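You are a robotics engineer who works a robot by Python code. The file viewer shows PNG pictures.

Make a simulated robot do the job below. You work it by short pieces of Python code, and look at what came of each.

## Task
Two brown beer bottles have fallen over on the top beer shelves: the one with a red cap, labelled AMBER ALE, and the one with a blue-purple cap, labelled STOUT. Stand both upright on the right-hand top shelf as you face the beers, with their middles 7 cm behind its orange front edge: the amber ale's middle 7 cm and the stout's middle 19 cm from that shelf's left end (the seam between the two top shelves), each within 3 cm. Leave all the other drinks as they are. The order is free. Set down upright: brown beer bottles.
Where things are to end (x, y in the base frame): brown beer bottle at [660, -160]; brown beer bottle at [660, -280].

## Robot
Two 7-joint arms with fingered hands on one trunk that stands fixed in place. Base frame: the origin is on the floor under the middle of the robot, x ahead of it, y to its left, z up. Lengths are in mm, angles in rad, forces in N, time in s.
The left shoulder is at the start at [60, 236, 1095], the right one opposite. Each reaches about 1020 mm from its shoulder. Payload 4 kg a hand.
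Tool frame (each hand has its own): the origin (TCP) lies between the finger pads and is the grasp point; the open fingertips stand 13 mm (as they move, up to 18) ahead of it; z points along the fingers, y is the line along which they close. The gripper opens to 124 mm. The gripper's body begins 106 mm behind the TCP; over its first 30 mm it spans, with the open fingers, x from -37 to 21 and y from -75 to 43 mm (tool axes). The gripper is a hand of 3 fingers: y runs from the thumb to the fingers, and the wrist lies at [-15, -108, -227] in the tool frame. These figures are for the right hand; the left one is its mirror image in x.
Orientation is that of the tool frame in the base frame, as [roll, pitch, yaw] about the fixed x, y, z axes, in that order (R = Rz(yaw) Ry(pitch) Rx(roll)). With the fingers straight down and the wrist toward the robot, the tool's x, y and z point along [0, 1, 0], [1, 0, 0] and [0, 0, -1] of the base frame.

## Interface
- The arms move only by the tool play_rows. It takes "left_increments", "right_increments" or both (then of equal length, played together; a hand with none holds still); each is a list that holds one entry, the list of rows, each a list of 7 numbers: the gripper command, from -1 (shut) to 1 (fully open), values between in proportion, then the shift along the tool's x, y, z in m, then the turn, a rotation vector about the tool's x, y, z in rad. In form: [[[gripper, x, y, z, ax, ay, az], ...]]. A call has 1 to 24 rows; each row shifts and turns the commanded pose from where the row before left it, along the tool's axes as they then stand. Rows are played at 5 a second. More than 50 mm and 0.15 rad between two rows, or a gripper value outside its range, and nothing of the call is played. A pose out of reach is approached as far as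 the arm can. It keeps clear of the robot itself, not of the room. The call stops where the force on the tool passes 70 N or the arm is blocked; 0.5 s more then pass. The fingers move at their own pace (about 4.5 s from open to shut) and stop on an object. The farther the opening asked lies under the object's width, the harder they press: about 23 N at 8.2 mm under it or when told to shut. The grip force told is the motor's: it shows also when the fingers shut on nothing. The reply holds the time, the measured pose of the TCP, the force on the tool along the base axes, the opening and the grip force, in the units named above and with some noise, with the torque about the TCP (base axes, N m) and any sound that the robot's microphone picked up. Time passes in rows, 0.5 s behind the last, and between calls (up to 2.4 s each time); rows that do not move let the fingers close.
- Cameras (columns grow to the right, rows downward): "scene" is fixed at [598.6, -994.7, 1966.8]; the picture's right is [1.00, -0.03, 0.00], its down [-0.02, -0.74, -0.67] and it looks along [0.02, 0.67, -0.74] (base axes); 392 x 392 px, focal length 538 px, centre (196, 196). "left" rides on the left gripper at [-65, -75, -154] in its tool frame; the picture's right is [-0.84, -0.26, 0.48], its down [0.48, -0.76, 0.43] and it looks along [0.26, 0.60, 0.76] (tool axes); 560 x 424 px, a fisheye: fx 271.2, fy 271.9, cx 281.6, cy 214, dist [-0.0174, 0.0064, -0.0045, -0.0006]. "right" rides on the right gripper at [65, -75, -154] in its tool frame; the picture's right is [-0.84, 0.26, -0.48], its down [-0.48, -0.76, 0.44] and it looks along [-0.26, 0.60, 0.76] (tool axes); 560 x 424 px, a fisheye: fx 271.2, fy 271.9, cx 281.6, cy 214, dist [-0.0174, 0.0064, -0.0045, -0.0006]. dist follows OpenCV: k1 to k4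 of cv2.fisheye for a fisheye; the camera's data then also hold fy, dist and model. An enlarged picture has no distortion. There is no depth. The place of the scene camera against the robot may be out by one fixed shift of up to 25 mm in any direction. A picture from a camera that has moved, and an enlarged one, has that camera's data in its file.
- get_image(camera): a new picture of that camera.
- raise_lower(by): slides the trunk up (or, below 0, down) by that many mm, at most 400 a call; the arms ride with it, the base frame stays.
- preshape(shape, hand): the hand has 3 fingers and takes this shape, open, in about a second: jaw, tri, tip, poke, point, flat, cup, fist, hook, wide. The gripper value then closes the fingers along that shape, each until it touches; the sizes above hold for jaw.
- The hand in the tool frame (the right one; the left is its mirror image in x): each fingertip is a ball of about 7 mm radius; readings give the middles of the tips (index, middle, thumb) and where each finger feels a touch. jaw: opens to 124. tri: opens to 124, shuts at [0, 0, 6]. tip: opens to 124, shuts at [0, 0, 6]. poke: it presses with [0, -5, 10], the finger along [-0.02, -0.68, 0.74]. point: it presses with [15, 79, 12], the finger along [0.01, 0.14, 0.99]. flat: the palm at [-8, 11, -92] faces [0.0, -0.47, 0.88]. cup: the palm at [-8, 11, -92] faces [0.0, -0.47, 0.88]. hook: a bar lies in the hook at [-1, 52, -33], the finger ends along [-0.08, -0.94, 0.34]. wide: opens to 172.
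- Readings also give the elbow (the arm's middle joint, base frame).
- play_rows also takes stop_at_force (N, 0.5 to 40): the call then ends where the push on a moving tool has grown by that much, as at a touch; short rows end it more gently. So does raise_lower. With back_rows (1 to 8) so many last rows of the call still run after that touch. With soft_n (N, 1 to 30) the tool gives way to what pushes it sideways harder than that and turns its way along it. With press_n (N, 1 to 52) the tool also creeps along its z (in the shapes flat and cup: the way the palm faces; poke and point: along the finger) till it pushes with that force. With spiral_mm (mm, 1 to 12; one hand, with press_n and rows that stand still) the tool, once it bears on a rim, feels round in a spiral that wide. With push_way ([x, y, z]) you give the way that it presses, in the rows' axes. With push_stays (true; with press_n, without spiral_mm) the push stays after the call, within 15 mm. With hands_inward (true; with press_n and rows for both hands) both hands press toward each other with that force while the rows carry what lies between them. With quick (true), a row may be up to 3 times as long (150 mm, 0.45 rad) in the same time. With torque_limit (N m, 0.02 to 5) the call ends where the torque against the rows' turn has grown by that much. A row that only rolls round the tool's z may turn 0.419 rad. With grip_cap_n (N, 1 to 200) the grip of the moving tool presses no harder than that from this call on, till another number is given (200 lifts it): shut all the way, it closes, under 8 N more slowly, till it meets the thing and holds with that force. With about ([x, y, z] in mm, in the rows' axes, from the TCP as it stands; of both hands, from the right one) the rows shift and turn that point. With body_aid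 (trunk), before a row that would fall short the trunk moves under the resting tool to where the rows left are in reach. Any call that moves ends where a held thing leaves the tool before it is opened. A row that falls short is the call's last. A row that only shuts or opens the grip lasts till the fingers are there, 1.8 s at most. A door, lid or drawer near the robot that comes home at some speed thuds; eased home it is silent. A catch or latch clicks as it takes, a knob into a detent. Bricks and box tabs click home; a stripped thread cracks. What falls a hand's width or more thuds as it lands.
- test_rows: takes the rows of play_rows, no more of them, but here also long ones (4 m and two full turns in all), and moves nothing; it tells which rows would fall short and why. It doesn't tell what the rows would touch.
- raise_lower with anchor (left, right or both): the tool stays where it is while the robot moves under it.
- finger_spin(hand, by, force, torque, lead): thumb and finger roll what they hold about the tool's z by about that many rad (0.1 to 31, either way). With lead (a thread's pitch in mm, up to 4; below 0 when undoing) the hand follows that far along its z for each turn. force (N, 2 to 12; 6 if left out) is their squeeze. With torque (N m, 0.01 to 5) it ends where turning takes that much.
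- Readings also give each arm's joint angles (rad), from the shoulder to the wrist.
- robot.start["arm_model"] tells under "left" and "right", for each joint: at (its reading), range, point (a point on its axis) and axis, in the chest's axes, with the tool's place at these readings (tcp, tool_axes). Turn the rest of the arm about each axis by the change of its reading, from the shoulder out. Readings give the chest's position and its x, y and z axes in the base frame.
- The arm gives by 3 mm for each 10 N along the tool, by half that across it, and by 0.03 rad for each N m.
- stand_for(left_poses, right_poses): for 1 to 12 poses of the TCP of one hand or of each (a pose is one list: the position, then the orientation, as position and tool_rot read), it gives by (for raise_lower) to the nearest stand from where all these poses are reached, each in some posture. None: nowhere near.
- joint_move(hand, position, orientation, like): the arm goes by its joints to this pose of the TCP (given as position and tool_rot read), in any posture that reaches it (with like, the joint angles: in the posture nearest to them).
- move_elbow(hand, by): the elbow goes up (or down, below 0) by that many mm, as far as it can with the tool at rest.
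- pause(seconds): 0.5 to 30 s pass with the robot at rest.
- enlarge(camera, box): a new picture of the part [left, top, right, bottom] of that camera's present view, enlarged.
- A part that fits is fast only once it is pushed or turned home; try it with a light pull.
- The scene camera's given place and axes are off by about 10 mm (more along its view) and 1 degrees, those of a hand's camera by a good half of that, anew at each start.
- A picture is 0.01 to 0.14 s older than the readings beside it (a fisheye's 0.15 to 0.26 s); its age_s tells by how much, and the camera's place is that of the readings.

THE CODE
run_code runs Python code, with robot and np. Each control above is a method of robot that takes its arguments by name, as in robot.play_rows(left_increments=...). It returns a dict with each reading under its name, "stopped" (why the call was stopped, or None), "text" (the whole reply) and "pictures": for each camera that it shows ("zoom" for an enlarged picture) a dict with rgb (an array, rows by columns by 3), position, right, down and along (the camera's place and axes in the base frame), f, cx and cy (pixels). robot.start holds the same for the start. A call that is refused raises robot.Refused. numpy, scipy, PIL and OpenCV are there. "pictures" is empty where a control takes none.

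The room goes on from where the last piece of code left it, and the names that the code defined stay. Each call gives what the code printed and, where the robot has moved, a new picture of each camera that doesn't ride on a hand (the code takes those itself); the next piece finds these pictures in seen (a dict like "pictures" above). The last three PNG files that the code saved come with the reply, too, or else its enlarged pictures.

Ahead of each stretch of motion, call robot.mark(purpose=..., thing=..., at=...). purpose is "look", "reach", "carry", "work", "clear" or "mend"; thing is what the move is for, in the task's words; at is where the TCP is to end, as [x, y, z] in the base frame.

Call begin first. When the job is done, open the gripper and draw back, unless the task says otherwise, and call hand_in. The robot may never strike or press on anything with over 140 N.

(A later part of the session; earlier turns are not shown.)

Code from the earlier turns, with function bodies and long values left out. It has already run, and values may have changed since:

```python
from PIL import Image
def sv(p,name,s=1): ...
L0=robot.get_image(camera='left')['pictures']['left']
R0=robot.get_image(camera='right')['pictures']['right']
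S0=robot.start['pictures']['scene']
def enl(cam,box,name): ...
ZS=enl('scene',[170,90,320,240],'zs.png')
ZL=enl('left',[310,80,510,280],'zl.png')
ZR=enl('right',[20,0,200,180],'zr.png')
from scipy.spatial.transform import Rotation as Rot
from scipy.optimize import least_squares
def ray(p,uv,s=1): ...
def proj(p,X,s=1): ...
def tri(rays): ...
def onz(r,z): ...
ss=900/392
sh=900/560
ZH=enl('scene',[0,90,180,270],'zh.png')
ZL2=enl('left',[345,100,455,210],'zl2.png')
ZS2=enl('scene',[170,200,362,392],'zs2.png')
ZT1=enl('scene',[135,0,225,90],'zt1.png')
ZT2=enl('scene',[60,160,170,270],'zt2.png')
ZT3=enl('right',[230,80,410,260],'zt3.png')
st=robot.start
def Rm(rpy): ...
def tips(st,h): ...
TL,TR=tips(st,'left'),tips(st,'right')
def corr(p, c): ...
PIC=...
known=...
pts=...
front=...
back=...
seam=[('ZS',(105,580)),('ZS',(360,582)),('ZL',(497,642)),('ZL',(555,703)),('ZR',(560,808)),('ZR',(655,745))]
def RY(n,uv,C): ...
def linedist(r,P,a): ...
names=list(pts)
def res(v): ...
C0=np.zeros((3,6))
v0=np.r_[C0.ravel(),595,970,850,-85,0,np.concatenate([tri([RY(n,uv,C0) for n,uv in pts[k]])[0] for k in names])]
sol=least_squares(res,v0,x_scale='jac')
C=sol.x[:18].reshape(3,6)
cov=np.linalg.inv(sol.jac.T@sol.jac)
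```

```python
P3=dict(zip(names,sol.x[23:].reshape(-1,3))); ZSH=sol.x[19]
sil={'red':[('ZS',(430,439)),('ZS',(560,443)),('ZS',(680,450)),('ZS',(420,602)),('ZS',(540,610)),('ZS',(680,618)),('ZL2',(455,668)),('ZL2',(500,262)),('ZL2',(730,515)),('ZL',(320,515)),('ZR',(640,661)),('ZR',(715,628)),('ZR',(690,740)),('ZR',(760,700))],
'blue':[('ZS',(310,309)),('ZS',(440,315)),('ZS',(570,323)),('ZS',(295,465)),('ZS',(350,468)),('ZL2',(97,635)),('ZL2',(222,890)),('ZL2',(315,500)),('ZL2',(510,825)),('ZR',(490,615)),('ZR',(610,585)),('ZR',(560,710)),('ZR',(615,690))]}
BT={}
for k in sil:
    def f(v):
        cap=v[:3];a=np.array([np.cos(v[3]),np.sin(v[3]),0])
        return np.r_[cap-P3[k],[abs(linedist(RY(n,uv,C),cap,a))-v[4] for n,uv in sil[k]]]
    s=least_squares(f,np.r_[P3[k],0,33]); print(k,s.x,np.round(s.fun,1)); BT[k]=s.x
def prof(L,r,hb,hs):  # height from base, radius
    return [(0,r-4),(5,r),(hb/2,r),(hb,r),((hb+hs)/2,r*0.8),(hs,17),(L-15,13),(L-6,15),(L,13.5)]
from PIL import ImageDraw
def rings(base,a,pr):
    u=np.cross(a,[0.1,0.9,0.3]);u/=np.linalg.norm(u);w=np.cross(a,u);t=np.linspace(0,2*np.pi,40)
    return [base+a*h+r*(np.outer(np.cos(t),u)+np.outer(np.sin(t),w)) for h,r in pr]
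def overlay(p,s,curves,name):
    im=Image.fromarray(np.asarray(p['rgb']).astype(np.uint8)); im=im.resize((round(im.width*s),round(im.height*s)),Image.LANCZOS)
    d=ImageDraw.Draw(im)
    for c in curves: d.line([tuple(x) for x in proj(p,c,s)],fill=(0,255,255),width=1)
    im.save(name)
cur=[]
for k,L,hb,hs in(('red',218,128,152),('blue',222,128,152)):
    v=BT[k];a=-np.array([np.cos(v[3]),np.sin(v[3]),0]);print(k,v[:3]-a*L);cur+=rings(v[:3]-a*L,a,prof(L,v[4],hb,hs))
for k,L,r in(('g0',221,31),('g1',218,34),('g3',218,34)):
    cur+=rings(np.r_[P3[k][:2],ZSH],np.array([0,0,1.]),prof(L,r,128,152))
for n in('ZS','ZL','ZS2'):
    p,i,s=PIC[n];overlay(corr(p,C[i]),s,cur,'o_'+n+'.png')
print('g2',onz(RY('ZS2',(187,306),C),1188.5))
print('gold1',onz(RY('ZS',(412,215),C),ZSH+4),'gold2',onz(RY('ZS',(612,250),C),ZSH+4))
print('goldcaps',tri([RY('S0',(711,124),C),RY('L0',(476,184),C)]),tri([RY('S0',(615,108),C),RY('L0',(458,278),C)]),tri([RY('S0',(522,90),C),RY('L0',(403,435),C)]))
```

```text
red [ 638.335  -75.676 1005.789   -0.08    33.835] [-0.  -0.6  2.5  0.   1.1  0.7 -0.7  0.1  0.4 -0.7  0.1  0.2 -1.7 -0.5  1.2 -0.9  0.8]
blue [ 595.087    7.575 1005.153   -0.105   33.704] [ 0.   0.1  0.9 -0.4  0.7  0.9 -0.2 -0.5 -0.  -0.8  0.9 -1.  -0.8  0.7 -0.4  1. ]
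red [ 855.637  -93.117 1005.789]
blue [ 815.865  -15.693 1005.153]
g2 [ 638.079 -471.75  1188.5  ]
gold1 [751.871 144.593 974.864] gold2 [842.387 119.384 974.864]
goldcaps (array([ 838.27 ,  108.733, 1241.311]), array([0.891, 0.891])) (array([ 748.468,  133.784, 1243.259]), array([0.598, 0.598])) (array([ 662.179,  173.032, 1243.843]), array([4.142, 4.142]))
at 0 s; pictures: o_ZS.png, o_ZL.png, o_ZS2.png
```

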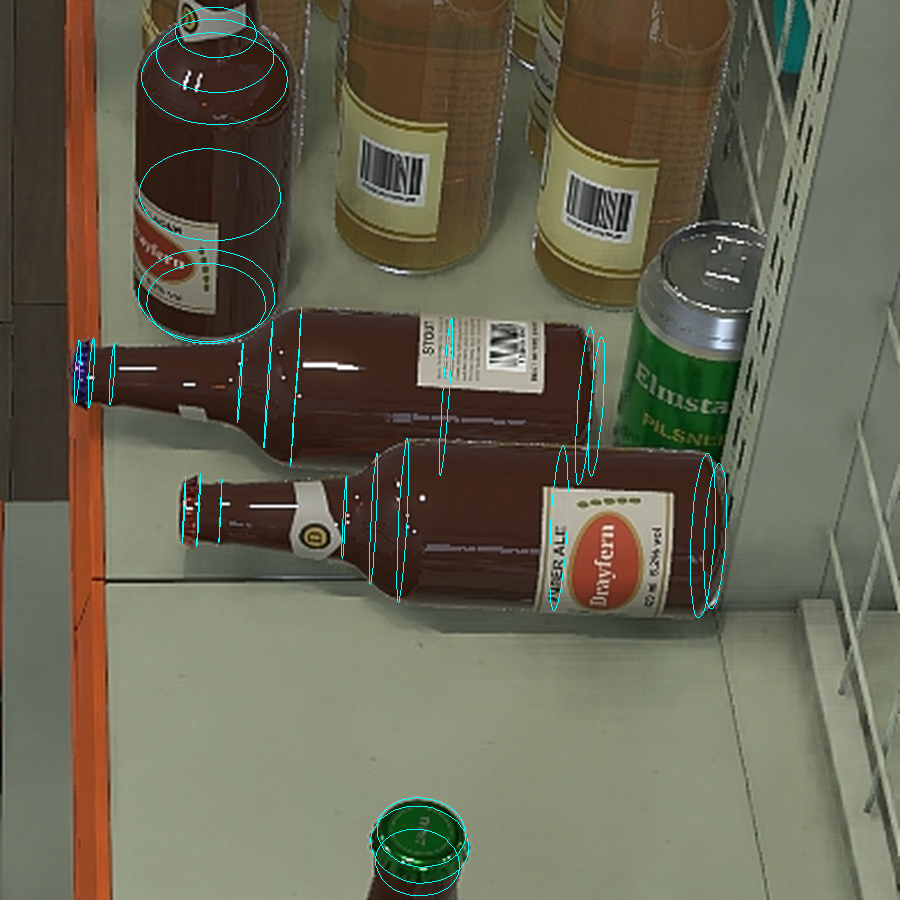

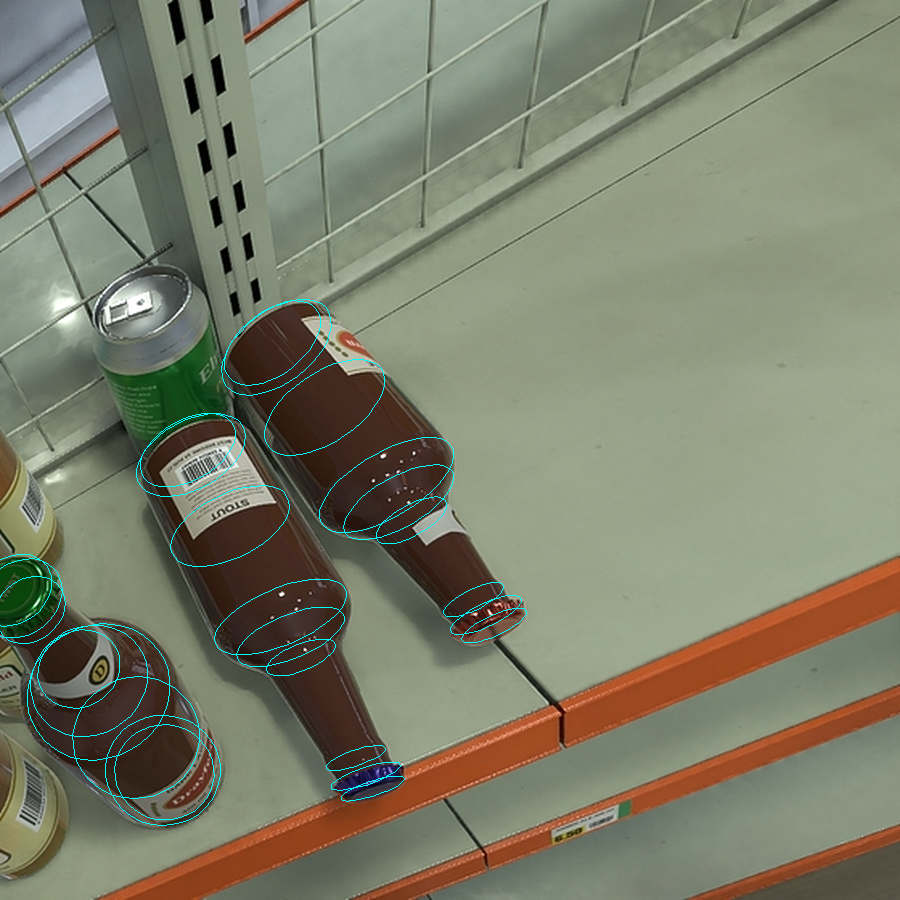

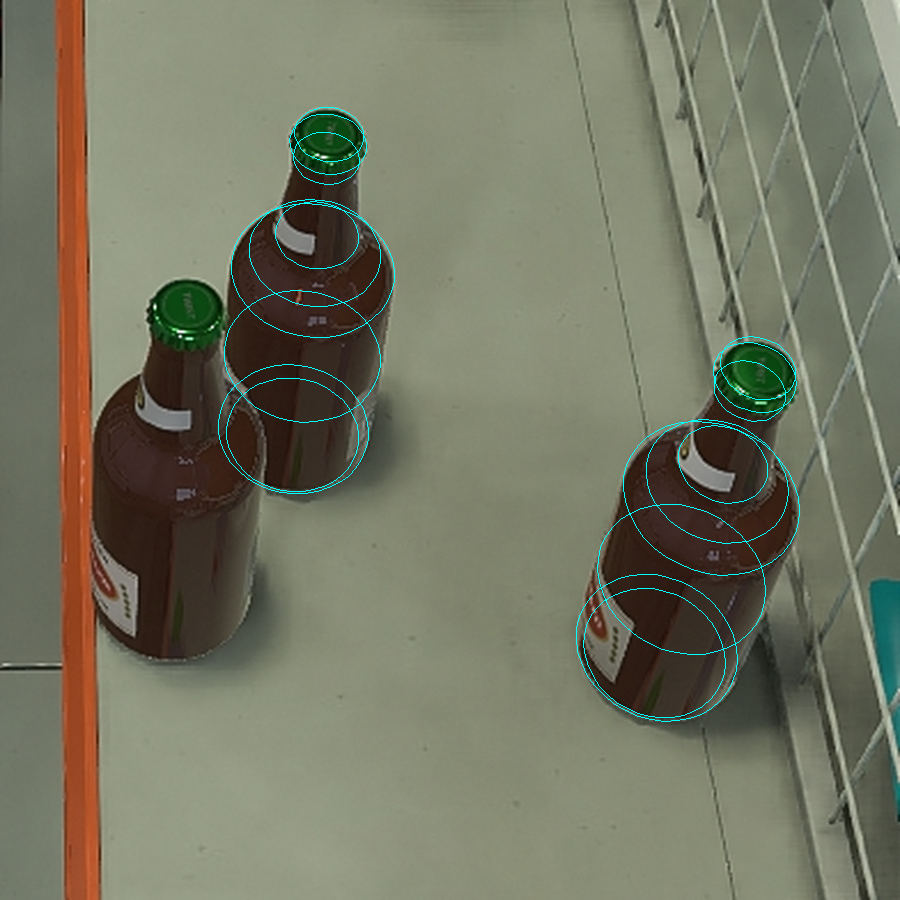

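```python
def onplane(r,i,val):
    o,d=r;return o+d*(val-o[i])/d[i]
def totool(h,X): return (X-np.array(st[h+'_position']))@Rm(st[h+'_tool_rot'])
for nm,uv,x in(('idxMCP',(563,122),-13),('idxPIP',(692,327),-20),('idxDIP',(712,443),-17),('midPIP',(757,269),4),('midDIP',(753,405),3),('thIP',(157,403),-9),('thMP',(214,266),-14),('thbase',(305,45),-5)):
    print('L',nm,totool('left',onplane(RY('ZT1',uv,C),1,st['left_position'][1]+x)))
for nm,n,uv,x in(('midMCP','ZT2',(570,265),-14),('midPIP','ZT2',(781,432),-21),('midDIP','ZT2',(787,535),-18),('thIP','ZT2',(153,483),-7),('thMP','ZT2',(208,368),-10),('wristball','ZH',(130,235),-15),('ballR','ZH',(257,235),-15),('fl1','ZH',(385,305),-15),('fl2','ZH',(285,490),-15),('cam','ZH',(280,185),65)):
    print('R',nm,totool('right',onplane(RY(n,uv,C),1,st['right_position'][1]+x)))
# back wall
print('grid foot',onz(RY('ZL2',(492,187),C),ZSH+10),onz(RY('ZS',(842,692),C),ZSH+10))
for uv in((793,150),(825,150),(775,92),(838,92),(980,640),(915,440)):
    print(uv,[onplane(RY('S0',uv,C),0,x) for x in(862,890,915)])
print(onplane(RY('ZR',(860,18),C),1,-100),onplane(RY('ZR',(848,100),C),1,-100))
AM=st['arm_model']['right'];CH=np.array(st['chest position']);CA=np.array(st['chest axes']).T
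def fk(q,full=False):
    R=np.eye(3);t=np.zeros(3);ps=[];ax=[]
    for i in range(7):
        p=np.array(AM['point'][i]);a=np.array(AM['axis'][i]);a=a/np.linalg.norm(a)
        ps.append(CH+CA@(R@p+t));ax.append(CA@R@a)
        Ri=Rot.from_rotvec(a*(q[i]-AM['at'][i])).as_matrix()
        t=R@(p-Ri@p)+t;R=R@Ri
    P=CH+CA@(R@np.array(AM['tcp'])+t);O=CA@R@np.array(AM['tool_axes']).T
    return (P,O,np.array(ps),np.array(ax)) if full else (P,O)
print(fk(st['right_joint angles'],True))
```

```text
L idxMCP [-13.105  35.429 -97.905]
L idxPIP [-20.064  65.481 -50.692]
L idxDIP [-17.033  71.181 -18.387]
L midPIP [  3.932  81.488 -51.384]
L midDIP [  2.967  81.775 -16.095]
L thIP [ -9.012 -59.146 -23.967]
L thMP [-14.054 -44.176 -62.554]
L thbase [  -5.107  -22.2   -111.954]
R midMCP [ -13.968   39.405 -101.615]
R midPIP [-20.935  81.093 -56.323]
R midDIP [-17.936  80.834 -17.859]
R thIP [ -7.046 -57.723 -24.186]
R thMP [-10.032 -39.819 -65.724]
R wristball [ -15.084 -106.006 -227.119]
R ballR [ -15.054  -68.264 -226.935]
R fl1 [ -15.027  -34.306 -198.015]
R fl2 [ -15.063  -79.396 -114.596]
R cam [  64.935  -81.908 -177.867]
grid foot [ 899.338 -156.298  980.864] [ 901.772 -156.685  980.864]
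(793, 150) [array([ 862.   ,  -93.354, 1348.656]), array([ 890.   ,    0.115, 1286.05 ]), array([ 915.   ,   83.569, 1230.152])]
(825, 150) [array([ 862.   , -171.606, 1401.047]), array([ 890.   ,  -86.165, 1343.815]), array([ 915.   ,   -9.877, 1292.715])]
(775, 92) [array([ 862.   ,   -7.828, 1348.109]), array([ 890.   ,   94.413, 1285.447]), array([ 915.   ,  185.7  , 1229.499])]
(838, 92) [array([ 862.   , -170.412, 1447.771]), array([ 890.   ,  -84.848, 1395.332]), array([ 915.   ,   -8.451, 1348.512])]
(980, 640) [array([ 862.   , -601.431, 1392.29 ]), array([ 890.   , -560.078, 1334.16 ]), array([ 915.   , -523.155, 1282.258])]
(915, 440) [array([ 862.   , -457.682, 1393.049]), array([ 890.   , -401.584, 1334.996]), array([ 915.   , -351.497, 1283.164])]
[ 874.754 -100.    1355.961] [ 875.529 -100.    1333.895]
(array([ 462.072, -377.052, 1189.313]), array([[ 0.001,  1.   ,  0.001],
       [ 1.   , -0.001, -0.001],
       [-0.001,  0.001, -1.   ]]), array([[  60.404, -176.863,  933.788],
       [  60.453, -235.812, 1095.371],
       [  28.213, -262.309, 1207.188],
       [  -9.944, -334.098, 1476.212],
       [ 112.151, -361.111, 1481.55 ],
       [ 354.165, -391.954, 1415.922],
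       [ 396.314, -391.986, 1360.059]]), array([[ 0.   ,  0.343, -0.939],
       [ 0.386,  0.867,  0.316],
       [-0.27 , -0.222,  0.937],
       [ 0.195,  0.94 ,  0.279],
       [ 0.958, -0.122, -0.26 ],
       [ 0.157,  0.981,  0.117],
       [ 0.603, -0.001, -0.798]]))
at 0 s; pictures: none, as the robot has not moved
```

```python
LB,RB=217,33.5
QR=np.array(AM['range'])
def ik(P,O,q0,it=60):
    q=np.array(q0,float)
    for _ in range(it):
        p,o,ps,ax=fk(q,True)
        e=np.r_[(P-p)/300,Rot.from_matrix(O@o.T).as_rotvec()]
        if np.linalg.norm(e)<1e-4:break
        J=np.r_[np.cross(ax,p-ps).T/300,ax.T]
        dq=J.T@np.linalg.solve(J@J.T+1e-4*np.eye(6),e)
        q=np.clip(q+dq*min(1,0.3/np.abs(dq).max()),QR[:,0]+.03,QR[:,1]-.03)
    return q,np.linalg.norm(e)
def seg(a,b,r1,r2,n=6): return [np.r_[np.array(a)+(np.array(b)-a)*t,r1+(r2-r1)*t] for t in np.linspace(0,1,n)]
def hand(w):
    d=62-w/2;S=[]
    th=[(0,-22,-112),(0,-42+d*.35,-62),(0,-58+d*.7,-21),(0,-69+d,4)];rr=[20,14,9,7.5]
    for i in range(3):S+=seg(th[i],th[i+1],rr[i],rr[i+1])
    for f in([(-14,39,-100),(-14,81-d*.4,-52),(-11,81-d*.7,-16),(-9,69-d,5)],[(14,35,-98),(13,66-d*.4,-50),(10,71-d*.7,-17),(8,69-d,5)]):
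        rr=[11,10,9,7.5]
        for i in range(3):S+=seg(f[i],f[i+1],rr[i],rr[i+1])
    S+=seg((-2,-55,-140),(0,25,-108),28,24)+seg((-15,-60,-160),(-15,-108,-227),45,50)+[np.array([65,-80,-170,28])]
    return np.array(S)
PH=np.array([0,128,140,152,202,217]);PRr=np.array([33.5,33.5,27,17,14,15])
def dbottle(X,base,a,ph=PH,pr=PRr):
    h=(X-base)@a;r=np.linalg.norm(X-base-np.outer(h,a),axis=1)
    hh=np.linspace(0,ph[-1],110);rr=np.interp(hh,ph,pr)
    d=np.sqrt((h[:,None]-hh)**2+np.maximum(r[:,None]-rr,0)**2).min(1)
    ins=(h>0)&(h<ph[-1])&(r<np.interp(h,ph,pr))
    return np.where(ins,r-np.interp(h,ph,pr),d)
UP=np.array([0,0,1.])
def lying(k):
    v=BT[k];a=-np.array([np.cos(v[3]),np.sin(v[3]),0]);c=v[:3].copy();c[2]=ZSH+RB;return c-a*LB,a
GOLD=(np.array([0,150,210,272]),np.array([39,39,18,15]))
OB={'g0':(np.r_[654,89,ZSH],UP),'g1':(np.r_[697,-392,ZSH],UP),'g2':(np.r_[638,-472,ZSH],UP),'g3':(np.r_[844,-502,ZSH],UP),
'gold1':(np.r_[749,136,ZSH],UP)+GOLD,'gold2':(np.r_[839,110,ZSH],UP)+GOLD,'gold0':(np.r_[660,173,ZSH],UP)+GOLD,
'can':(np.r_[854,-25.5,ZSH],UP,np.array([0,122]),np.array([33,33])),'red':lying('red'),'blue':lying('blue')}
def dbox(X,lo,hi):
    d=np.maximum(np.array(lo)-X,X-np.array(hi));return np.linalg.norm(np.maximum(d,0),axis=1)+np.minimum(d.max(1),0)
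BOX={'shelf':((592,-1000,940),(900,900,ZSH)),'post':((859,-100,900),(940,-68,1360)),'grid':((895,-1000,900),(1100,900,1900)),'rail':((872,-1000,1330),(1100,900,1360))}
HLs=hand(124)*[-1,1,1,1];HL=np.c_[np.array(st['left_position'])+HLs[:,:3]@Rm(st['left_tool_rot']).T,HLs[:,3]]
def clear(S,skip=()):
    X,r=S[:,:3],S[:,3];o={}
    for k,b in OB.items():
        if k not in skip:o[k]=(dbottle(X,*b)-r).min()
    for k,b in BOX.items():
        if k not in skip:o[k]=(dbox(X,*b)-r).min()
    o['left']=(np.linalg.norm(X[:,None]-HL[:,:3],axis=2)-r[:,None]-HL[:,3]).min()
    return o
def handw(P,O,w):
    H=hand(w);return np.c_[P+H[:,:3]@O.T,H[:,3]]
def show(o,n=4): return ' '.join(f'{k}:{v:.0f}' for k,v in sorted(o.items(),key=lambda t:t[1])[:n])
def bframe(a,zdir):
    z=zdir-a*(a@zdir);z=z/np.linalg.norm(z);return np.c_[a,np.cross(z,a),z]
def grasp(base,a,zdir,th,h=88,deep=0):
    B=bframe(a,zdir);O=B@Rot.from_rotvec([0,-th,0]).as_matrix()
    return base+a*h+B[:,2]*deep-O[:,2]*5,O
q0=np.array(st['right_joint angles'])
TG={'red':np.r_[663,-157,ZSH],'blue':np.r_[663,-277,ZSH]}
for k in('red','blue'):
  for th in(0,15,30,45):
    b,a=OB[k];P,O=grasp(b,a,-UP,np.radians(th),deep=6)
    q,e=ik(P,O,q0);print(k,th,P.round(),q.round(2),round(e,3),show(clear(handw(P,O,82),skip=(k,'red'))))
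    for ps in(0,30,60,90):
        P2,O2=grasp(TG[k],UP,np.array([np.cos(np.radians(ps)),np.sin(np.radians(ps)),0]),np.radians(th),deep=6)
        q2,e=ik(P2,O2,q);sav=OB['red'];OB['red']=(TG['red'],UP)
        print('     ',ps,q2.round(2),round(e,3),fk(q2,True)[2][[3,5]].round().tolist(),show(clear(handw(P2,O2,90),skip=(k,))));OB['red']=sav
```

```text
red 0 [ 767.  -86. 1003.] [ 0.04  1.01  0.37  0.9  -0.03  1.17 -1.34] 0.0 blue:-26 shelf:20 can:25 post:49
      0 [ 0.71  2.03  1.52  2.19 -0.75 -1.98 -0.63] 0.016 [[356.0, -364.0, 859.0], [438.0, -50.0, 1045.0]] shelf:64 blue:77 g1:130 g0:154
      30 [ 1.05  2.03  1.57  2.37 -0.31 -1.38 -0.67] 0.0 [[271.0, -448.0, 831.0], [414.0, -177.0, 1044.0]] shelf:63 blue:88 g1:107 g0:158
      60 [ 1.23  2.02  1.76  2.25  0.48 -0.76 -1.15] 0.0 [[218.0, -486.0, 826.0], [457.0, -299.0, 1044.0]] shelf:50 g1:88 blue:112 g2:152
      90 [ 0.96  0.9   0.9   1.87  1.32  0.59 -1.13] 0.0 [[273.0, -550.0, 1222.0], [555.0, -383.0, 1044.0]] shelf:26 g2:38 g1:42 blue:111
red 15 [ 766.  -86. 1003.] [ 0.12  0.84  0.45  1.26 -0.11  0.78 -1.42] 0.0 blue:-24 shelf:18 can:34 post:77
      0 [ 0.58  2.03  1.74  2.19 -0.66 -1.98 -0.95] 0.263 [[382.0, -334.0, 879.0], [441.0, -55.0, 1120.0]] shelf:72 blue:77 g1:131 g0:154
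      30 [ 0.95  1.64  1.56  2.37  0.1  -1.63 -0.54] 0.0 [[322.0, -509.0, 968.0], [417.0, -175.0, 1104.0]] shelf:72 blue:88 g1:107 g0:158
      60 [ 1.2   1.55  1.64  2.25  0.55 -0.83 -0.87] 0.0 [[241.0, -574.0, 985.0], [459.0, -295.0, 1104.0]] shelf:72 g1:90 blue:112 g2:155
      90 [ 0.94  0.78  0.92  1.89  1.13  0.42 -1.  ] 0.0 [[260.0, -534.0, 1271.0], [555.0, -379.0, 1104.0]] g2:41 g1:43 shelf:71 blue:113
red 30 [ 764.  -86. 1003.] [ 0.25  0.77  0.59  1.54 -0.35  0.43 -1.37] 0.0 blue:-24 shelf:16 can:36 post:78
      0 [ 0.41  0.98  1.13  2.12  0.94 -1.98  0.21] 0.0 [[387.0, -404.0, 1253.0], [461.0, -49.0, 1162.0]] shelf:73 blue:77 g1:131 left:138
      30 [ 0.76  0.82  1.23  2.3   0.71 -1.36 -0.03] 0.0 [[303.0, -495.0, 1279.0], [434.0, -165.0, 1162.0]] shelf:73 blue:89 g1:108 g0:158
      60 [ 1.06  0.8   1.31  2.21  0.6  -0.6  -0.36] 0.0 [[236.0, -551.0, 1267.0], [469.0, -278.0, 1162.0]] shelf:73 g1:98 blue:112 post:156
      90 [ 0.9   0.67  0.95  1.89  0.69  0.27 -0.61] 0.0 [[250.0, -513.0, 1312.0], [555.0, -359.0, 1162.0]] g1:57 shelf:73 g2:74 blue:113
red 45 [ 763.  -86. 1002.] [ 0.37  0.76  0.72  1.75 -1.33  0.15 -0.61] 0.0 blue:-24 shelf:14 can:38 post:79
      0 [-0.39  0.53  0.08  1.99  1.61 -1.24  0.11] 0.0 [[276.0, -259.0, 1431.0], [494.0, -49.0, 1212.0]] shelf:74 blue:77 left:118 g1:131
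      30 [-0.4   0.35 -0.12  2.17  1.18 -0.71  0.03] 0.0 [[223.0, -299.0, 1455.0], [463.0, -148.0, 1212.0]] shelf:74 blue:88 g1:109 g0:158
      60 [-0.11  0.29 -0.05  2.13  0.25 -0.22  0.41] 0.0 [[213.0, -348.0, 1447.0], [486.0, -249.0, 1212.0]] shelf:74 g1:110 blue:112 post:155
      90 [ 0.83  0.59  0.98  1.88 -0.31  0.24  0.31] 0.0 [[246.0, -491.0, 1340.0], [555.0, -326.0, 1212.0]] shelf:74 g1:86 g2:105 blue:111
blue 0 [ 723.   -6. 1003.] [-0.01  0.94  0.43  1.13 -0.1   0.98 -1.17] 0.0 shelf:20 gold1:22 g0:29 gold2:55
      0 [ 1.    2.03  1.6   2.3  -0.63 -1.77 -0.66] 0.0 [[285.0, -439.0, 835.0], [437.0, -169.0, 1044.0]] g1:24 red:27 shelf:64 g2:80
      30 [ 1.31  2.03  1.72  2.37 -0.07 -1.12 -0.8 ] 0.0 [[190.0, -494.0, 819.0], [414.0, -297.0, 1044.0]] g1:2 red:35 shelf:63 g2:63
      60 [ 1.43  1.81  1.76  2.14  0.86 -0.51 -1.31] 0.0 [[152.0, -562.0, 883.0], [457.0, -419.0, 1044.0]] g1:-14 g2:33 shelf:50 red:58
      90 [ 1.05  0.84  0.8   1.71  1.07  0.83 -0.85] 0.0 [[241.0, -563.0, 1237.0], [555.0, -503.0, 1044.0]] g1:-45 g2:-29 shelf:26 red:84
blue 15 [ 722.   -6. 1003.] [ 0.06  0.82  0.53  1.43 -0.3   0.63 -1.15] 0.0 g0:16 shelf:18 gold1:23 gold2:67
      0 [ 0.88  1.26  1.36  2.3   0.27 -1.98 -0.04] 0.074 [[334.0, -527.0, 1109.0], [441.0, -169.0, 1104.0]] g1:26 red:27 shelf:72 g2:80
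      30 [ 1.27  1.4   1.57  2.37  0.24 -1.28 -0.43] 0.0 [[213.0, -600.0, 1036.0], [417.0, -295.0, 1104.0]] g1:3 red:35 g2:62 shelf:72
      60 [ 1.43  1.25  1.57  2.14  0.69 -0.41 -0.83] 0.0 [[150.0, -625.0, 1086.0], [459.0, -415.0, 1104.0]] g1:-15 g2:36 red:58 shelf:72
      90 [ 1.09  0.77  0.92  1.72  0.79  0.65 -0.7 ] 0.0 [[223.0, -560.0, 1263.0], [555.0, -499.0, 1104.0]] g1:-43 g2:-28 shelf:71 red:82
blue 30 [ 721.   -6. 1003.] [ 0.16  0.77  0.64  1.66 -0.81  0.34 -0.82] 0.0 g0:5 shelf:16 gold1:27 gold0:69
      0 [ 0.12  0.45  0.38  2.23  1.1  -1.29  0.45] 0.0 [[265.0, -363.0, 1414.0], [461.0, -169.0, 1162.0]] g1:26 red:27 shelf:73 g2:80
      30 [ 0.58  0.31  0.58  2.31  0.48 -0.78  0.45] 0.0 [[201.0, -425.0, 1418.0], [434.0, -285.0, 1162.0]] g1:2 red:35 g2:64 shelf:73
      60 [ 1.27  0.61  1.21  2.12  0.16 -0.22  0.08] 0.0 [[166.0, -548.0, 1321.0], [469.0, -398.0, 1162.0]] g1:-13 g2:48 red:58 shelf:73
      90 [ 1.16  0.76  1.12  1.74  0.2   0.48 -0.28] 0.0 [[208.0, -565.0, 1268.0], [555.0, -479.0, 1162.0]] g1:-23 g2:-6 shelf:73 red:81
blue 45 [ 720.   -6. 1002.] [ 0.02  0.68  0.43  1.86 -2.49  0.14  0.8 ] 0.0 g0:-2 shelf:14 gold1:31 gold0:62
      0 [ 0.79  1.08  1.48  2.09 -2.21  1.98  2.87] 0.0 [[337.0, -507.0, 1193.0], [495.0, -169.0, 1212.0]] g1:24 red:27 shelf:74 g2:79
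      30 [ 1.09  1.09  1.64  2.2  -2.25  1.46  2.42] 0.0 [[256.0, -576.0, 1169.0], [463.0, -268.0, 1212.0]] g1:1 red:34 g2:68 shelf:74
      60 [ 1.25  0.65  1.37  2.07 -1.9   0.45  2.04] 0.0 [[175.0, -551.0, 1313.0], [486.0, -369.0, 1212.0]] g1:-6 red:58 g2:69 shelf:74
      90 [ 0.27  0.39 -0.05  1.76 -2.15 -0.67  2.27] 0.0 [[241.0, -405.0, 1409.0], [555.0, -445.0, 1212.0]] g1:2 g2:15 shelf:74 red:79
at 0 s; pictures: none, as the robot has not moved
```

```python
from scipy.interpolate import CubicSpline, PchipInterpolator
from scipy.spatial.transform import RotationSpline
def armS(q):
    ps=fk(q,True)[2];return np.array(seg(ps[5],ps[4],52,58,8)+seg(ps[4],ps[3],58,65,4))
def path(W,vmax=40,wmax=0.125,ease=(3,3),n=None):
    Ps=np.array([w[0] for w in W]);Rs=Rot.from_matrix([w[1] for w in W])
    dl=np.maximum(np.linalg.norm(np.diff(Ps,axis=0),axis=1)/vmax,(Rs[:-1].inv()*Rs[1:]).magnitude()/wmax)
    t=np.r_[0,np.cumsum(dl)];fp=PchipInterpolator(t,Ps)
    Rr=Rs[len(W)//2];fr=PchipInterpolator(t,(Rr.inv()*Rs).as_rotvec())
    tt=np.linspace(0,t[-1],600);pp=fp(tt);rr=Rr*Rot.from_rotvec(fr(tt))
    s=np.r_[0,np.cumsum(((np.linalg.norm(np.diff(pp,axis=0),axis=1)/vmax)**4+((rr[:-1].inv()*rr[1:]).magnitude()/wmax)**4)**.25+1e-9)]
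    m=n or 1
    while True:
        i=np.arange(m);v=np.minimum(1,np.minimum((i+1)/(ease[0]+1),(m-i)/(ease[1]+1)))
        if n or v.sum()>=s[-1]:break
        m+=1
    u=np.interp(np.cumsum(v)/v.sum()*s[-1],s,tt)
    return [(fp(x),(Rr*Rot.from_rotvec(fr(x))).as_matrix()) for x in u]
def gv(w): return float(np.clip(w/62-1,-1,1))
def rows(start,T,ws):
    ws=np.broadcast_to(ws,len(T));P,O=start;out=[]
    for (p,o),w in zip(T,ws):
        out.append([gv(w)]+(O.T@(p-P)/1000).tolist()+Rot.from_matrix(O.T@o).as_rotvec().tolist());P,O=p,o
    return out
def pose(r): return np.array(r['right_position'],float),Rm(r['right_tool_rot'])
def check(T,ws,q,skip=(),held=None,every=1):
    ws=np.broadcast_to(ws,len(T))
    for i,((p,o),w) in enumerate(zip(T,ws)):
        q,e=ik(p,o,q)
        if i%every and i<len(T)-1: continue
        s=f'{i} {p.round()} q{q.round(2)} e{e:.2f} H[{show(clear(handw(p,o,w),skip),3)}] A[{show(clear(armS(q),skip),1)}]'
        if held is not None:
            b=p+o@held[0];a=o@held[1];X=np.vstack([c[::2] for c in rings(b,a,prof(LB,RB,128,152)+[(32,RB),(96,RB),(175,16)])])
            s+=f' B[{show(clear(np.c_[X,np.zeros(len(X))],skip),3)}]'
        print(s)
    return q
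def zd(a,phi):
    B=bframe(a,-UP);return B[:,2]*np.cos(phi)+B[:,1]*np.sin(phi)
b,a=OB['red'];zz=zd(a,np.radians(25));print(zz)
PG,OG=grasp(b,a,zz,np.radians(15),h=86,deep=0)
PRE=PG-zz*62
S=pose(st)
mid=Rot.from_matrix(S[1])*Rot.from_rotvec(0.55*(Rot.from_matrix(S[1].T@OG)).as_rotvec())
T1=path([S,(np.array([610,-200,1165.]),mid.as_matrix()),(PRE,OG)])
w1=np.linspace(120,80,len(T1))
check(T1,w1,q0)
print(robot.test_rows(right_increments=[rows(S,T1+[(PG,OG)],80)])['text'])
print('--- stout options with amber placed')
sav=OB['red'];OB['red']=(TG['red'],UP)
for th in(10,15,20,25):
    for ph in(0,-5,-10,-15):
        b2,a2=OB['blue'];P,O=grasp(b2,a2,zd(a2,np.radians(ph)),np.radians(th),h=85,deep=6);q,e=ik(P,O,q0)
        print(th,ph,show(clear(handw(P,O,80),('blue',))),'|',show(clear(armS(q)),2))
OB['red']=sav
```

```text
[ 0.034  0.421 -0.906]
0 [ 467. -371. 1188.] q[ 0.38 -0.29  0.21  2.07 -0.16  0.66 -0.21] e0.00 H[g2:106 g1:127 shelf:213] A[g2:305]
1 [ 475. -357. 1188.] q[ 0.35 -0.27  0.2   2.07 -0.14  0.64 -0.25] e0.00 H[g2:115 g1:123 shelf:212] A[g2:302]
2 [ 488. -337. 1187.] q[ 0.31 -0.25  0.2   2.07 -0.1   0.61 -0.31] e0.00 H[g1:120 g2:131 shelf:210] A[g2:295]
3 [ 506. -311. 1185.] q[ 0.24 -0.21  0.18  2.06 -0.03  0.56 -0.41] e0.00 H[g1:123 g2:155 shelf:209] A[g2:285]
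4 [ 525. -286. 1182.] q[ 0.18 -0.16  0.15  2.05  0.05  0.53 -0.54] e0.00 H[g1:134 g2:182 shelf:207] A[g2:273]
5 [ 544. -263. 1179.] q[ 0.12 -0.1   0.11  2.03  0.16  0.5  -0.7 ] e0.00 H[g1:150 g2:205 shelf:206] A[g2:258]
6 [ 565. -241. 1175.] q[ 0.07 -0.04  0.08  2.    0.3   0.49 -0.9 ] e0.00 H[g1:168 shelf:195 red:198] A[g2:242]
7 [ 586. -220. 1171.] q[ 0.05  0.02  0.07  1.96  0.45  0.49 -1.11] e0.00 H[g1:174 shelf:181 red:181] A[g2:223]
8 [ 608. -202. 1165.] q[ 0.05  0.1   0.07  1.91  0.58  0.52 -1.31] e0.00 H[g1:164 red:167 shelf:169] A[g2:204]
9 [ 631. -184. 1158.] q[ 0.07  0.18  0.1   1.85  0.68  0.57 -1.48] e0.00 H[red:148 g1:150 shelf:158] A[g1:182]
10 [ 655. -168. 1146.] q[ 0.1   0.26  0.13  1.78  0.75  0.61 -1.63] e0.00 H[red:127 g1:132 shelf:146] A[g1:151]
11 [ 679. -154. 1131.] q[ 0.13  0.36  0.16  1.7   0.78  0.67 -1.75] e0.00 H[red:106 g1:112 shelf:130] A[g1:118]
12 [ 703. -141. 1114.] q[ 0.15  0.46  0.19  1.61  0.79  0.73 -1.84] e0.00 H[red:84 g1:87 blue:110] A[g1:86]
13 [ 728. -129. 1095.] q[ 0.16  0.57  0.21  1.5   0.78  0.8  -1.92] e0.00 H[g1:58 red:64 can:83] A[g1:56]
14 [ 746. -121. 1080.] q[ 0.16  0.65  0.22  1.4   0.75  0.86 -1.96] e0.00 H[g1:41 red:50 can:64] A[g1:39]
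15 [ 759. -116. 1070.] q[ 0.16  0.71  0.22  1.33  0.74  0.9  -1.99] e0.00 H[g1:34 red:40 can:52] A[g1:33]
16 [ 765. -114. 1065.] q[ 0.16  0.74  0.23  1.29  0.73  0.93 -2.  ] e0.00 H[g1:32 red:35 can:46] A[g1:31]
every row is in reach
right fingertips at the last pose, as now bent (base frame): [[764.0, -21.0, 1032.0], [780.0, -24.0, 1036.0], [761.0, -148.0, 979.0]]
--- stout options with amber placed
10 0 red:6 shelf:19 gold1:23 g0:23 | red:1 post:117
10 -5 shelf:15 gold1:18 g0:21 red:26 | red:14 post:115
10 -10 shelf:11 gold1:15 g0:18 red:45 | red:27 g0:108
10 -15 shelf:7 gold1:12 g0:14 gold2:57 | red:37 g0:91
15 0 red:1 shelf:18 g0:19 gold1:23 | red:-1 g0:135
15 -5 shelf:14 g0:16 gold1:19 red:21 | red:14 g0:118
15 -10 shelf:10 g0:11 gold1:15 red:41 | red:29 g0:102
15 -15 shelf:6 g0:7 gold1:12 red:61 | red:41 g0:85
20 0 red:-0 g0:15 shelf:17 gold1:24 | red:-2 g0:132
20 -5 g0:11 shelf:13 red:20 gold1:20 | red:16 g0:115
20 -10 g0:5 shelf:9 gold1:16 red:39 | red:30 g0:98
20 -15 g0:-0 shelf:5 gold1:13 red:59 | red:45 g0:80
25 0 red:4 g0:11 shelf:17 gold1:25 | red:2 g0:130
25 -5 g0:6 shelf:13 gold1:21 red:21 | red:20 g0:113
25 -10 g0:-0 shelf:9 gold1:18 red:40 | red:34 g0:96
25 -15 g0:-6 shelf:5 gold1:15 red:59 | red:48 g0:79
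at 0 s; pictures: scene
```

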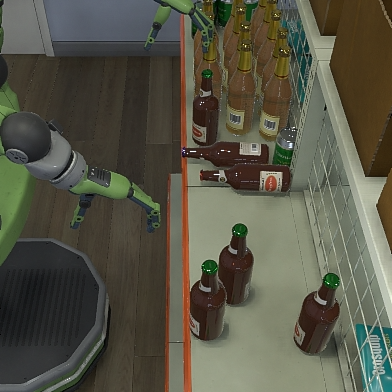

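```python
def elbows(P,O,q,skip=()):
    q,_=ik(P,O,q);out=[]
    for sg in(1,-1):
        qq=q.copy();prev=None
        for i in range(9):
            p,o,ps,ax=fk(qq,True);J=np.r_[np.cross(ax,p-ps).T/300,ax.T];n=np.linalg.svd(J)[2][-1]
            n=n*(sg*np.sign(n[2]) if prev is None else np.sign(n@prev));prev=n
            out.append((sg*i,ps[3].round(),qq.round(2),show(clear(armS(qq),skip),2)))
            qq,e=ik(P,O,qq+0.3*n)
    for o in sorted(out,key=lambda t:t[0]):print(*o)
elbows(PG,OG,[0.16,0.74,0.23,1.29,0.73,0.93,-2.])
print(fk(ik(PG,OG,q0)[0],True)[2][5],show(clear(handw(PG,OG,78)),6))
```

```text
-8 [ 394. -102. 1269.] [-0.61  1.25 -1.34  1.34  1.95  1.65 -2.27] g1:50 grid:135
-7 [ 389. -133. 1297.] [-0.56  1.13 -1.16  1.34  1.79  1.53 -2.31] g1:50 grid:135
-6 [ 385. -168. 1318.] [-0.5   1.03 -0.97  1.34  1.64  1.4  -2.33] g1:50 grid:135
-5 [ 381. -204. 1331.] [-0.41  0.94 -0.77  1.34  1.5   1.28 -2.33] g1:50 grid:135
-4 [ 379. -240. 1337.] [-0.31  0.88 -0.57  1.34  1.36  1.17 -2.31] g1:50 grid:135
-3 [ 376. -273. 1337.] [-0.19  0.83 -0.36  1.34  1.22  1.07 -2.28] g1:50 g2:128
-2 [ 375. -305. 1332.] [-0.07  0.81 -0.15  1.34  1.07  0.98 -2.23] g1:46 g2:120
-1 [ 374. -334. 1322.] [ 0.05  0.81  0.05  1.34  0.92  0.9  -2.17] g1:43 g2:110
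0 [ 374. -361. 1309.] [ 0.17  0.82  0.25  1.34  0.76  0.83 -2.09] g1:40 g2:101
0 [ 374. -361. 1309.] [ 0.17  0.82  0.25  1.34  0.76  0.83 -2.09] g1:40 g2:101
1 [ 374. -384. 1293.] [ 0.28  0.85  0.43  1.34  0.58  0.78 -1.99] g1:35 g2:89
2 [ 375. -405. 1274.] [ 0.37  0.89  0.6   1.34  0.4   0.74 -1.88] g1:31 g2:79
3 [ 376. -424. 1252.] [ 0.45  0.94  0.76  1.34  0.2   0.71 -1.75] g1:27 g2:69
4 [ 378. -438. 1229.] [ 0.52  1.    0.91  1.34 -0.01  0.7  -1.62] g1:25 g2:61
5 [ 380. -450. 1202.] [ 0.57  1.07  1.05  1.34 -0.22  0.71 -1.48] g1:22 g2:54
6 [ 383. -459. 1174.] [ 0.61  1.15  1.18  1.34 -0.43  0.74 -1.35] g1:21 g2:50
7 [ 386. -463. 1142.] [ 0.65  1.24  1.32  1.34 -0.64  0.79 -1.23] g1:19 g2:45
8 [ 390. -462. 1107.] [ 0.66  1.34  1.46  1.34 -0.84  0.87 -1.12] g1:18 g2:35
[ 708.216 -275.707 1165.252] blue:-4 red:4 shelf:7 can:35 g1:52 post:74
at 0 s; pictures: none, as the robot has not moved
```

```python
def rep(r):
    print('stopped',r['stopped'],'t',r['clock'])
    for k in('position','tool_rot','contact_force','moment','finger_gap','gripper_force','fingertips','joint angles','elbow'):print(' ',k,r.get('right_'+k))
    print({k:v for k,v in r.items() if 'touch' in k or 'sound' in k or 'mean' in k or k=='chest position' or k=='left_position'})
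robot.mark(purpose='reach',thing='brown beer bottle (AMBER ALE, red cap)',at=PG.round().tolist())
r=robot.play_rows(right_increments=[rows(S,T1,78)]);print(r['text']);print(PRE,Rot.from_matrix(OG).as_euler('xyz'))
R1=robot.get_image(camera='right')['pictures']['right']
L1=robot.get_image(camera='left')['pictures']['left']
cur=[]
for k in('red','blue'):cur+=rings(*OB[k],prof(LB,RB,128,152))
overlay(corr(R1,C[2]),2,cur,'r1.png');overlay(corr(L1,C[1]),2,[],'l1.png')
```

```text
clock: 4.5
left_position: [579.6, 125.2, 1239.2]
left_tool_rot: [-3.141, 0.001, 1.571]
left_contact_force: [0.9, -0.1, 0.8]
left_moment: [0.01, 0.01, -0.01]
left_finger_gap: 123.4
left_gripper_force: 0.1
left_shape: jaw
left_fingertips: [[-8.2, 69.4, 4.9], [8.6, 69.2, 4.5], [0.2, -69.0, 1.6]]
left_joint angles: [-0.469, 0.145, 0.016, 1.724, -0.723, 0.918, 0.716]
left_elbow: [143.4, 323.4, 1477.2]
right_position: [764.9, -113.5, 1065.1]
right_tool_rot: [2.687, 0.238, 2.949]
right_contact_force: [0.4, -0.4, 0.0]
right_moment: [-0.02, 0.01, -0.01]
right_finger_gap: 76.8
right_gripper_force: 0.0
right_shape: jaw
right_fingertips: [[8.3, 46.8, 5.0], [-9.1, 45.7, 5.1], [0.6, -46.0, 5.3]]
right_joint angles: [0.178, 0.733, 0.253, 1.312, 0.717, 0.915, -1.997]
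right_elbow: [349.0, -368.7, 1331.9]
right joints allow a turn about the tool's z of: [1.047, -1.745]
trunk travel left (down, up): [-458.0, 132.0]
chest position: [2.2, -0.1, 1095.8]
chest axes: [[1.0, 0.0, -0.0021], [0.0, 1.0, 0.0002], [0.0021, -0.0002, 1.0]]
[ 765.366 -114.206 1064.932] [2.692 0.237 2.949]
at 4 s; pictures: scene, r1.png, l1.png
```

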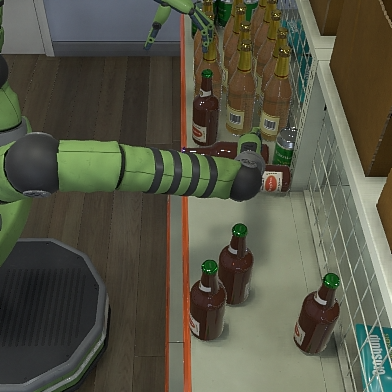

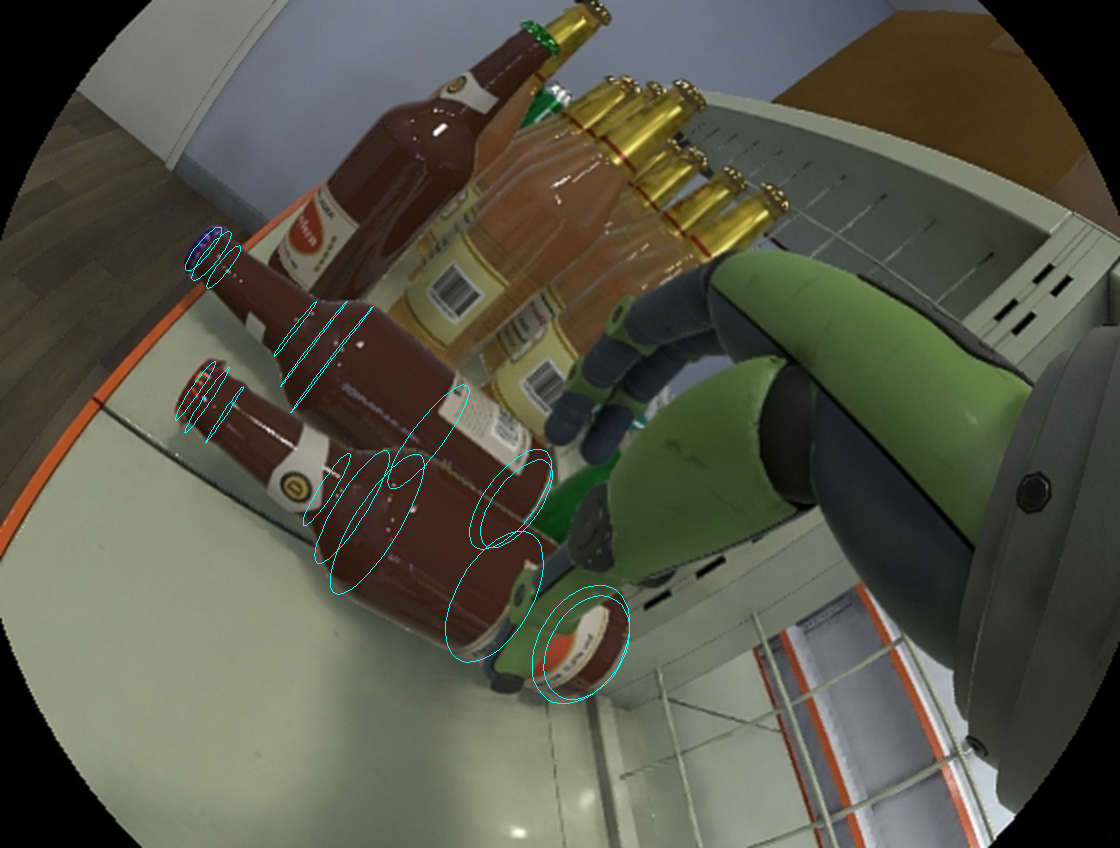

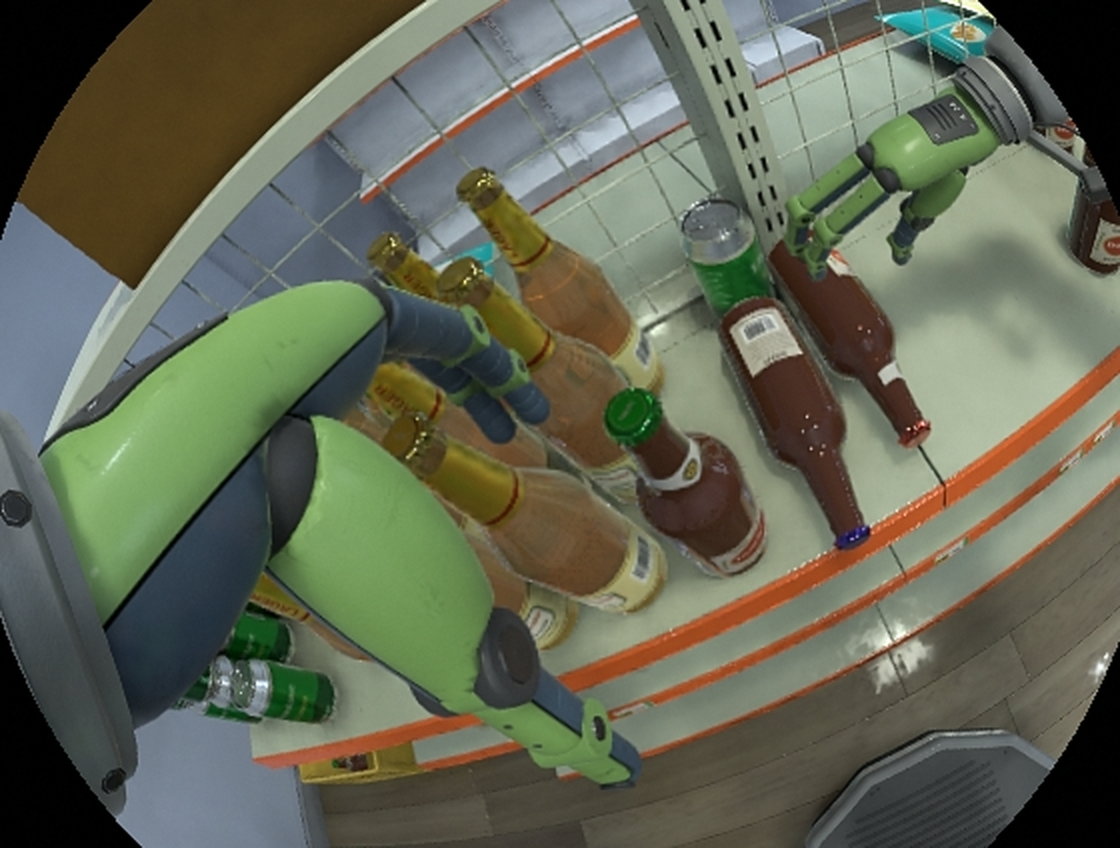

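```python
r1=r
ZL3=enl('left',[370,50,490,170],'zl3.png')
ZR3=enl('right',[30,100,190,260],'zr3.png')
ZR4=enl('right',[130,150,350,370],'zr4.png')
T1t=tips(r1,'right')
print(proj(corr(ZL3,C[1]),T1t,sh),proj(corr(ZR4,C[2]),T1t,sh))
print(proj(corr(ZR3,C[2]),np.array([P3[k] for k in('seamtop','red','blue')]),sh))
```

```text
(560, 560, 3) {'position': array([ 505.2,   60.4, 1391.3]), 'right': array([-0.259, -0.837, -0.481]), 'down': array([-0.761,  0.484, -0.432]), 'along': array([ 0.595,  0.254, -0.762]), 'f': 648.8, 'cx': -222.1, 'cy': 641.7, 'age_s': 0.24}
(560, 560, 3) {'position': array([ 650.3, -227.8, 1151.8]), 'right': array([ 0.676, -0.112,  0.728]), 'down': array([ 0.535, -0.606, -0.589]), 'along': array([ 0.507,  0.788, -0.35 ]), 'f': 472.2, 'cx': 726.9, 'cy': 384.1, 'age_s': 0.162}
(560, 560, 3) {'position': array([ 650.3, -227.8, 1151.8]), 'right': array([ 0.676, -0.112,  0.728]), 'down': array([ 0.535, -0.606, -0.589]), 'along': array([ 0.507,  0.788, -0.35 ]), 'f': 545.8, 'cx': 399.4, 'cy': 148.9, 'age_s': 0.162}
[[190.058 697.136]
 [173.776 656.716]
 [430.285 634.009]] [[639.46  254.059]
 [697.692 291.784]
 [540.558 672.308]]
[[287.303 580.301]
 [548.875 556.303]
 [539.21  305.703]]
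at 4 s; pictures: zl3.png, zr3.png, zr4.png
```

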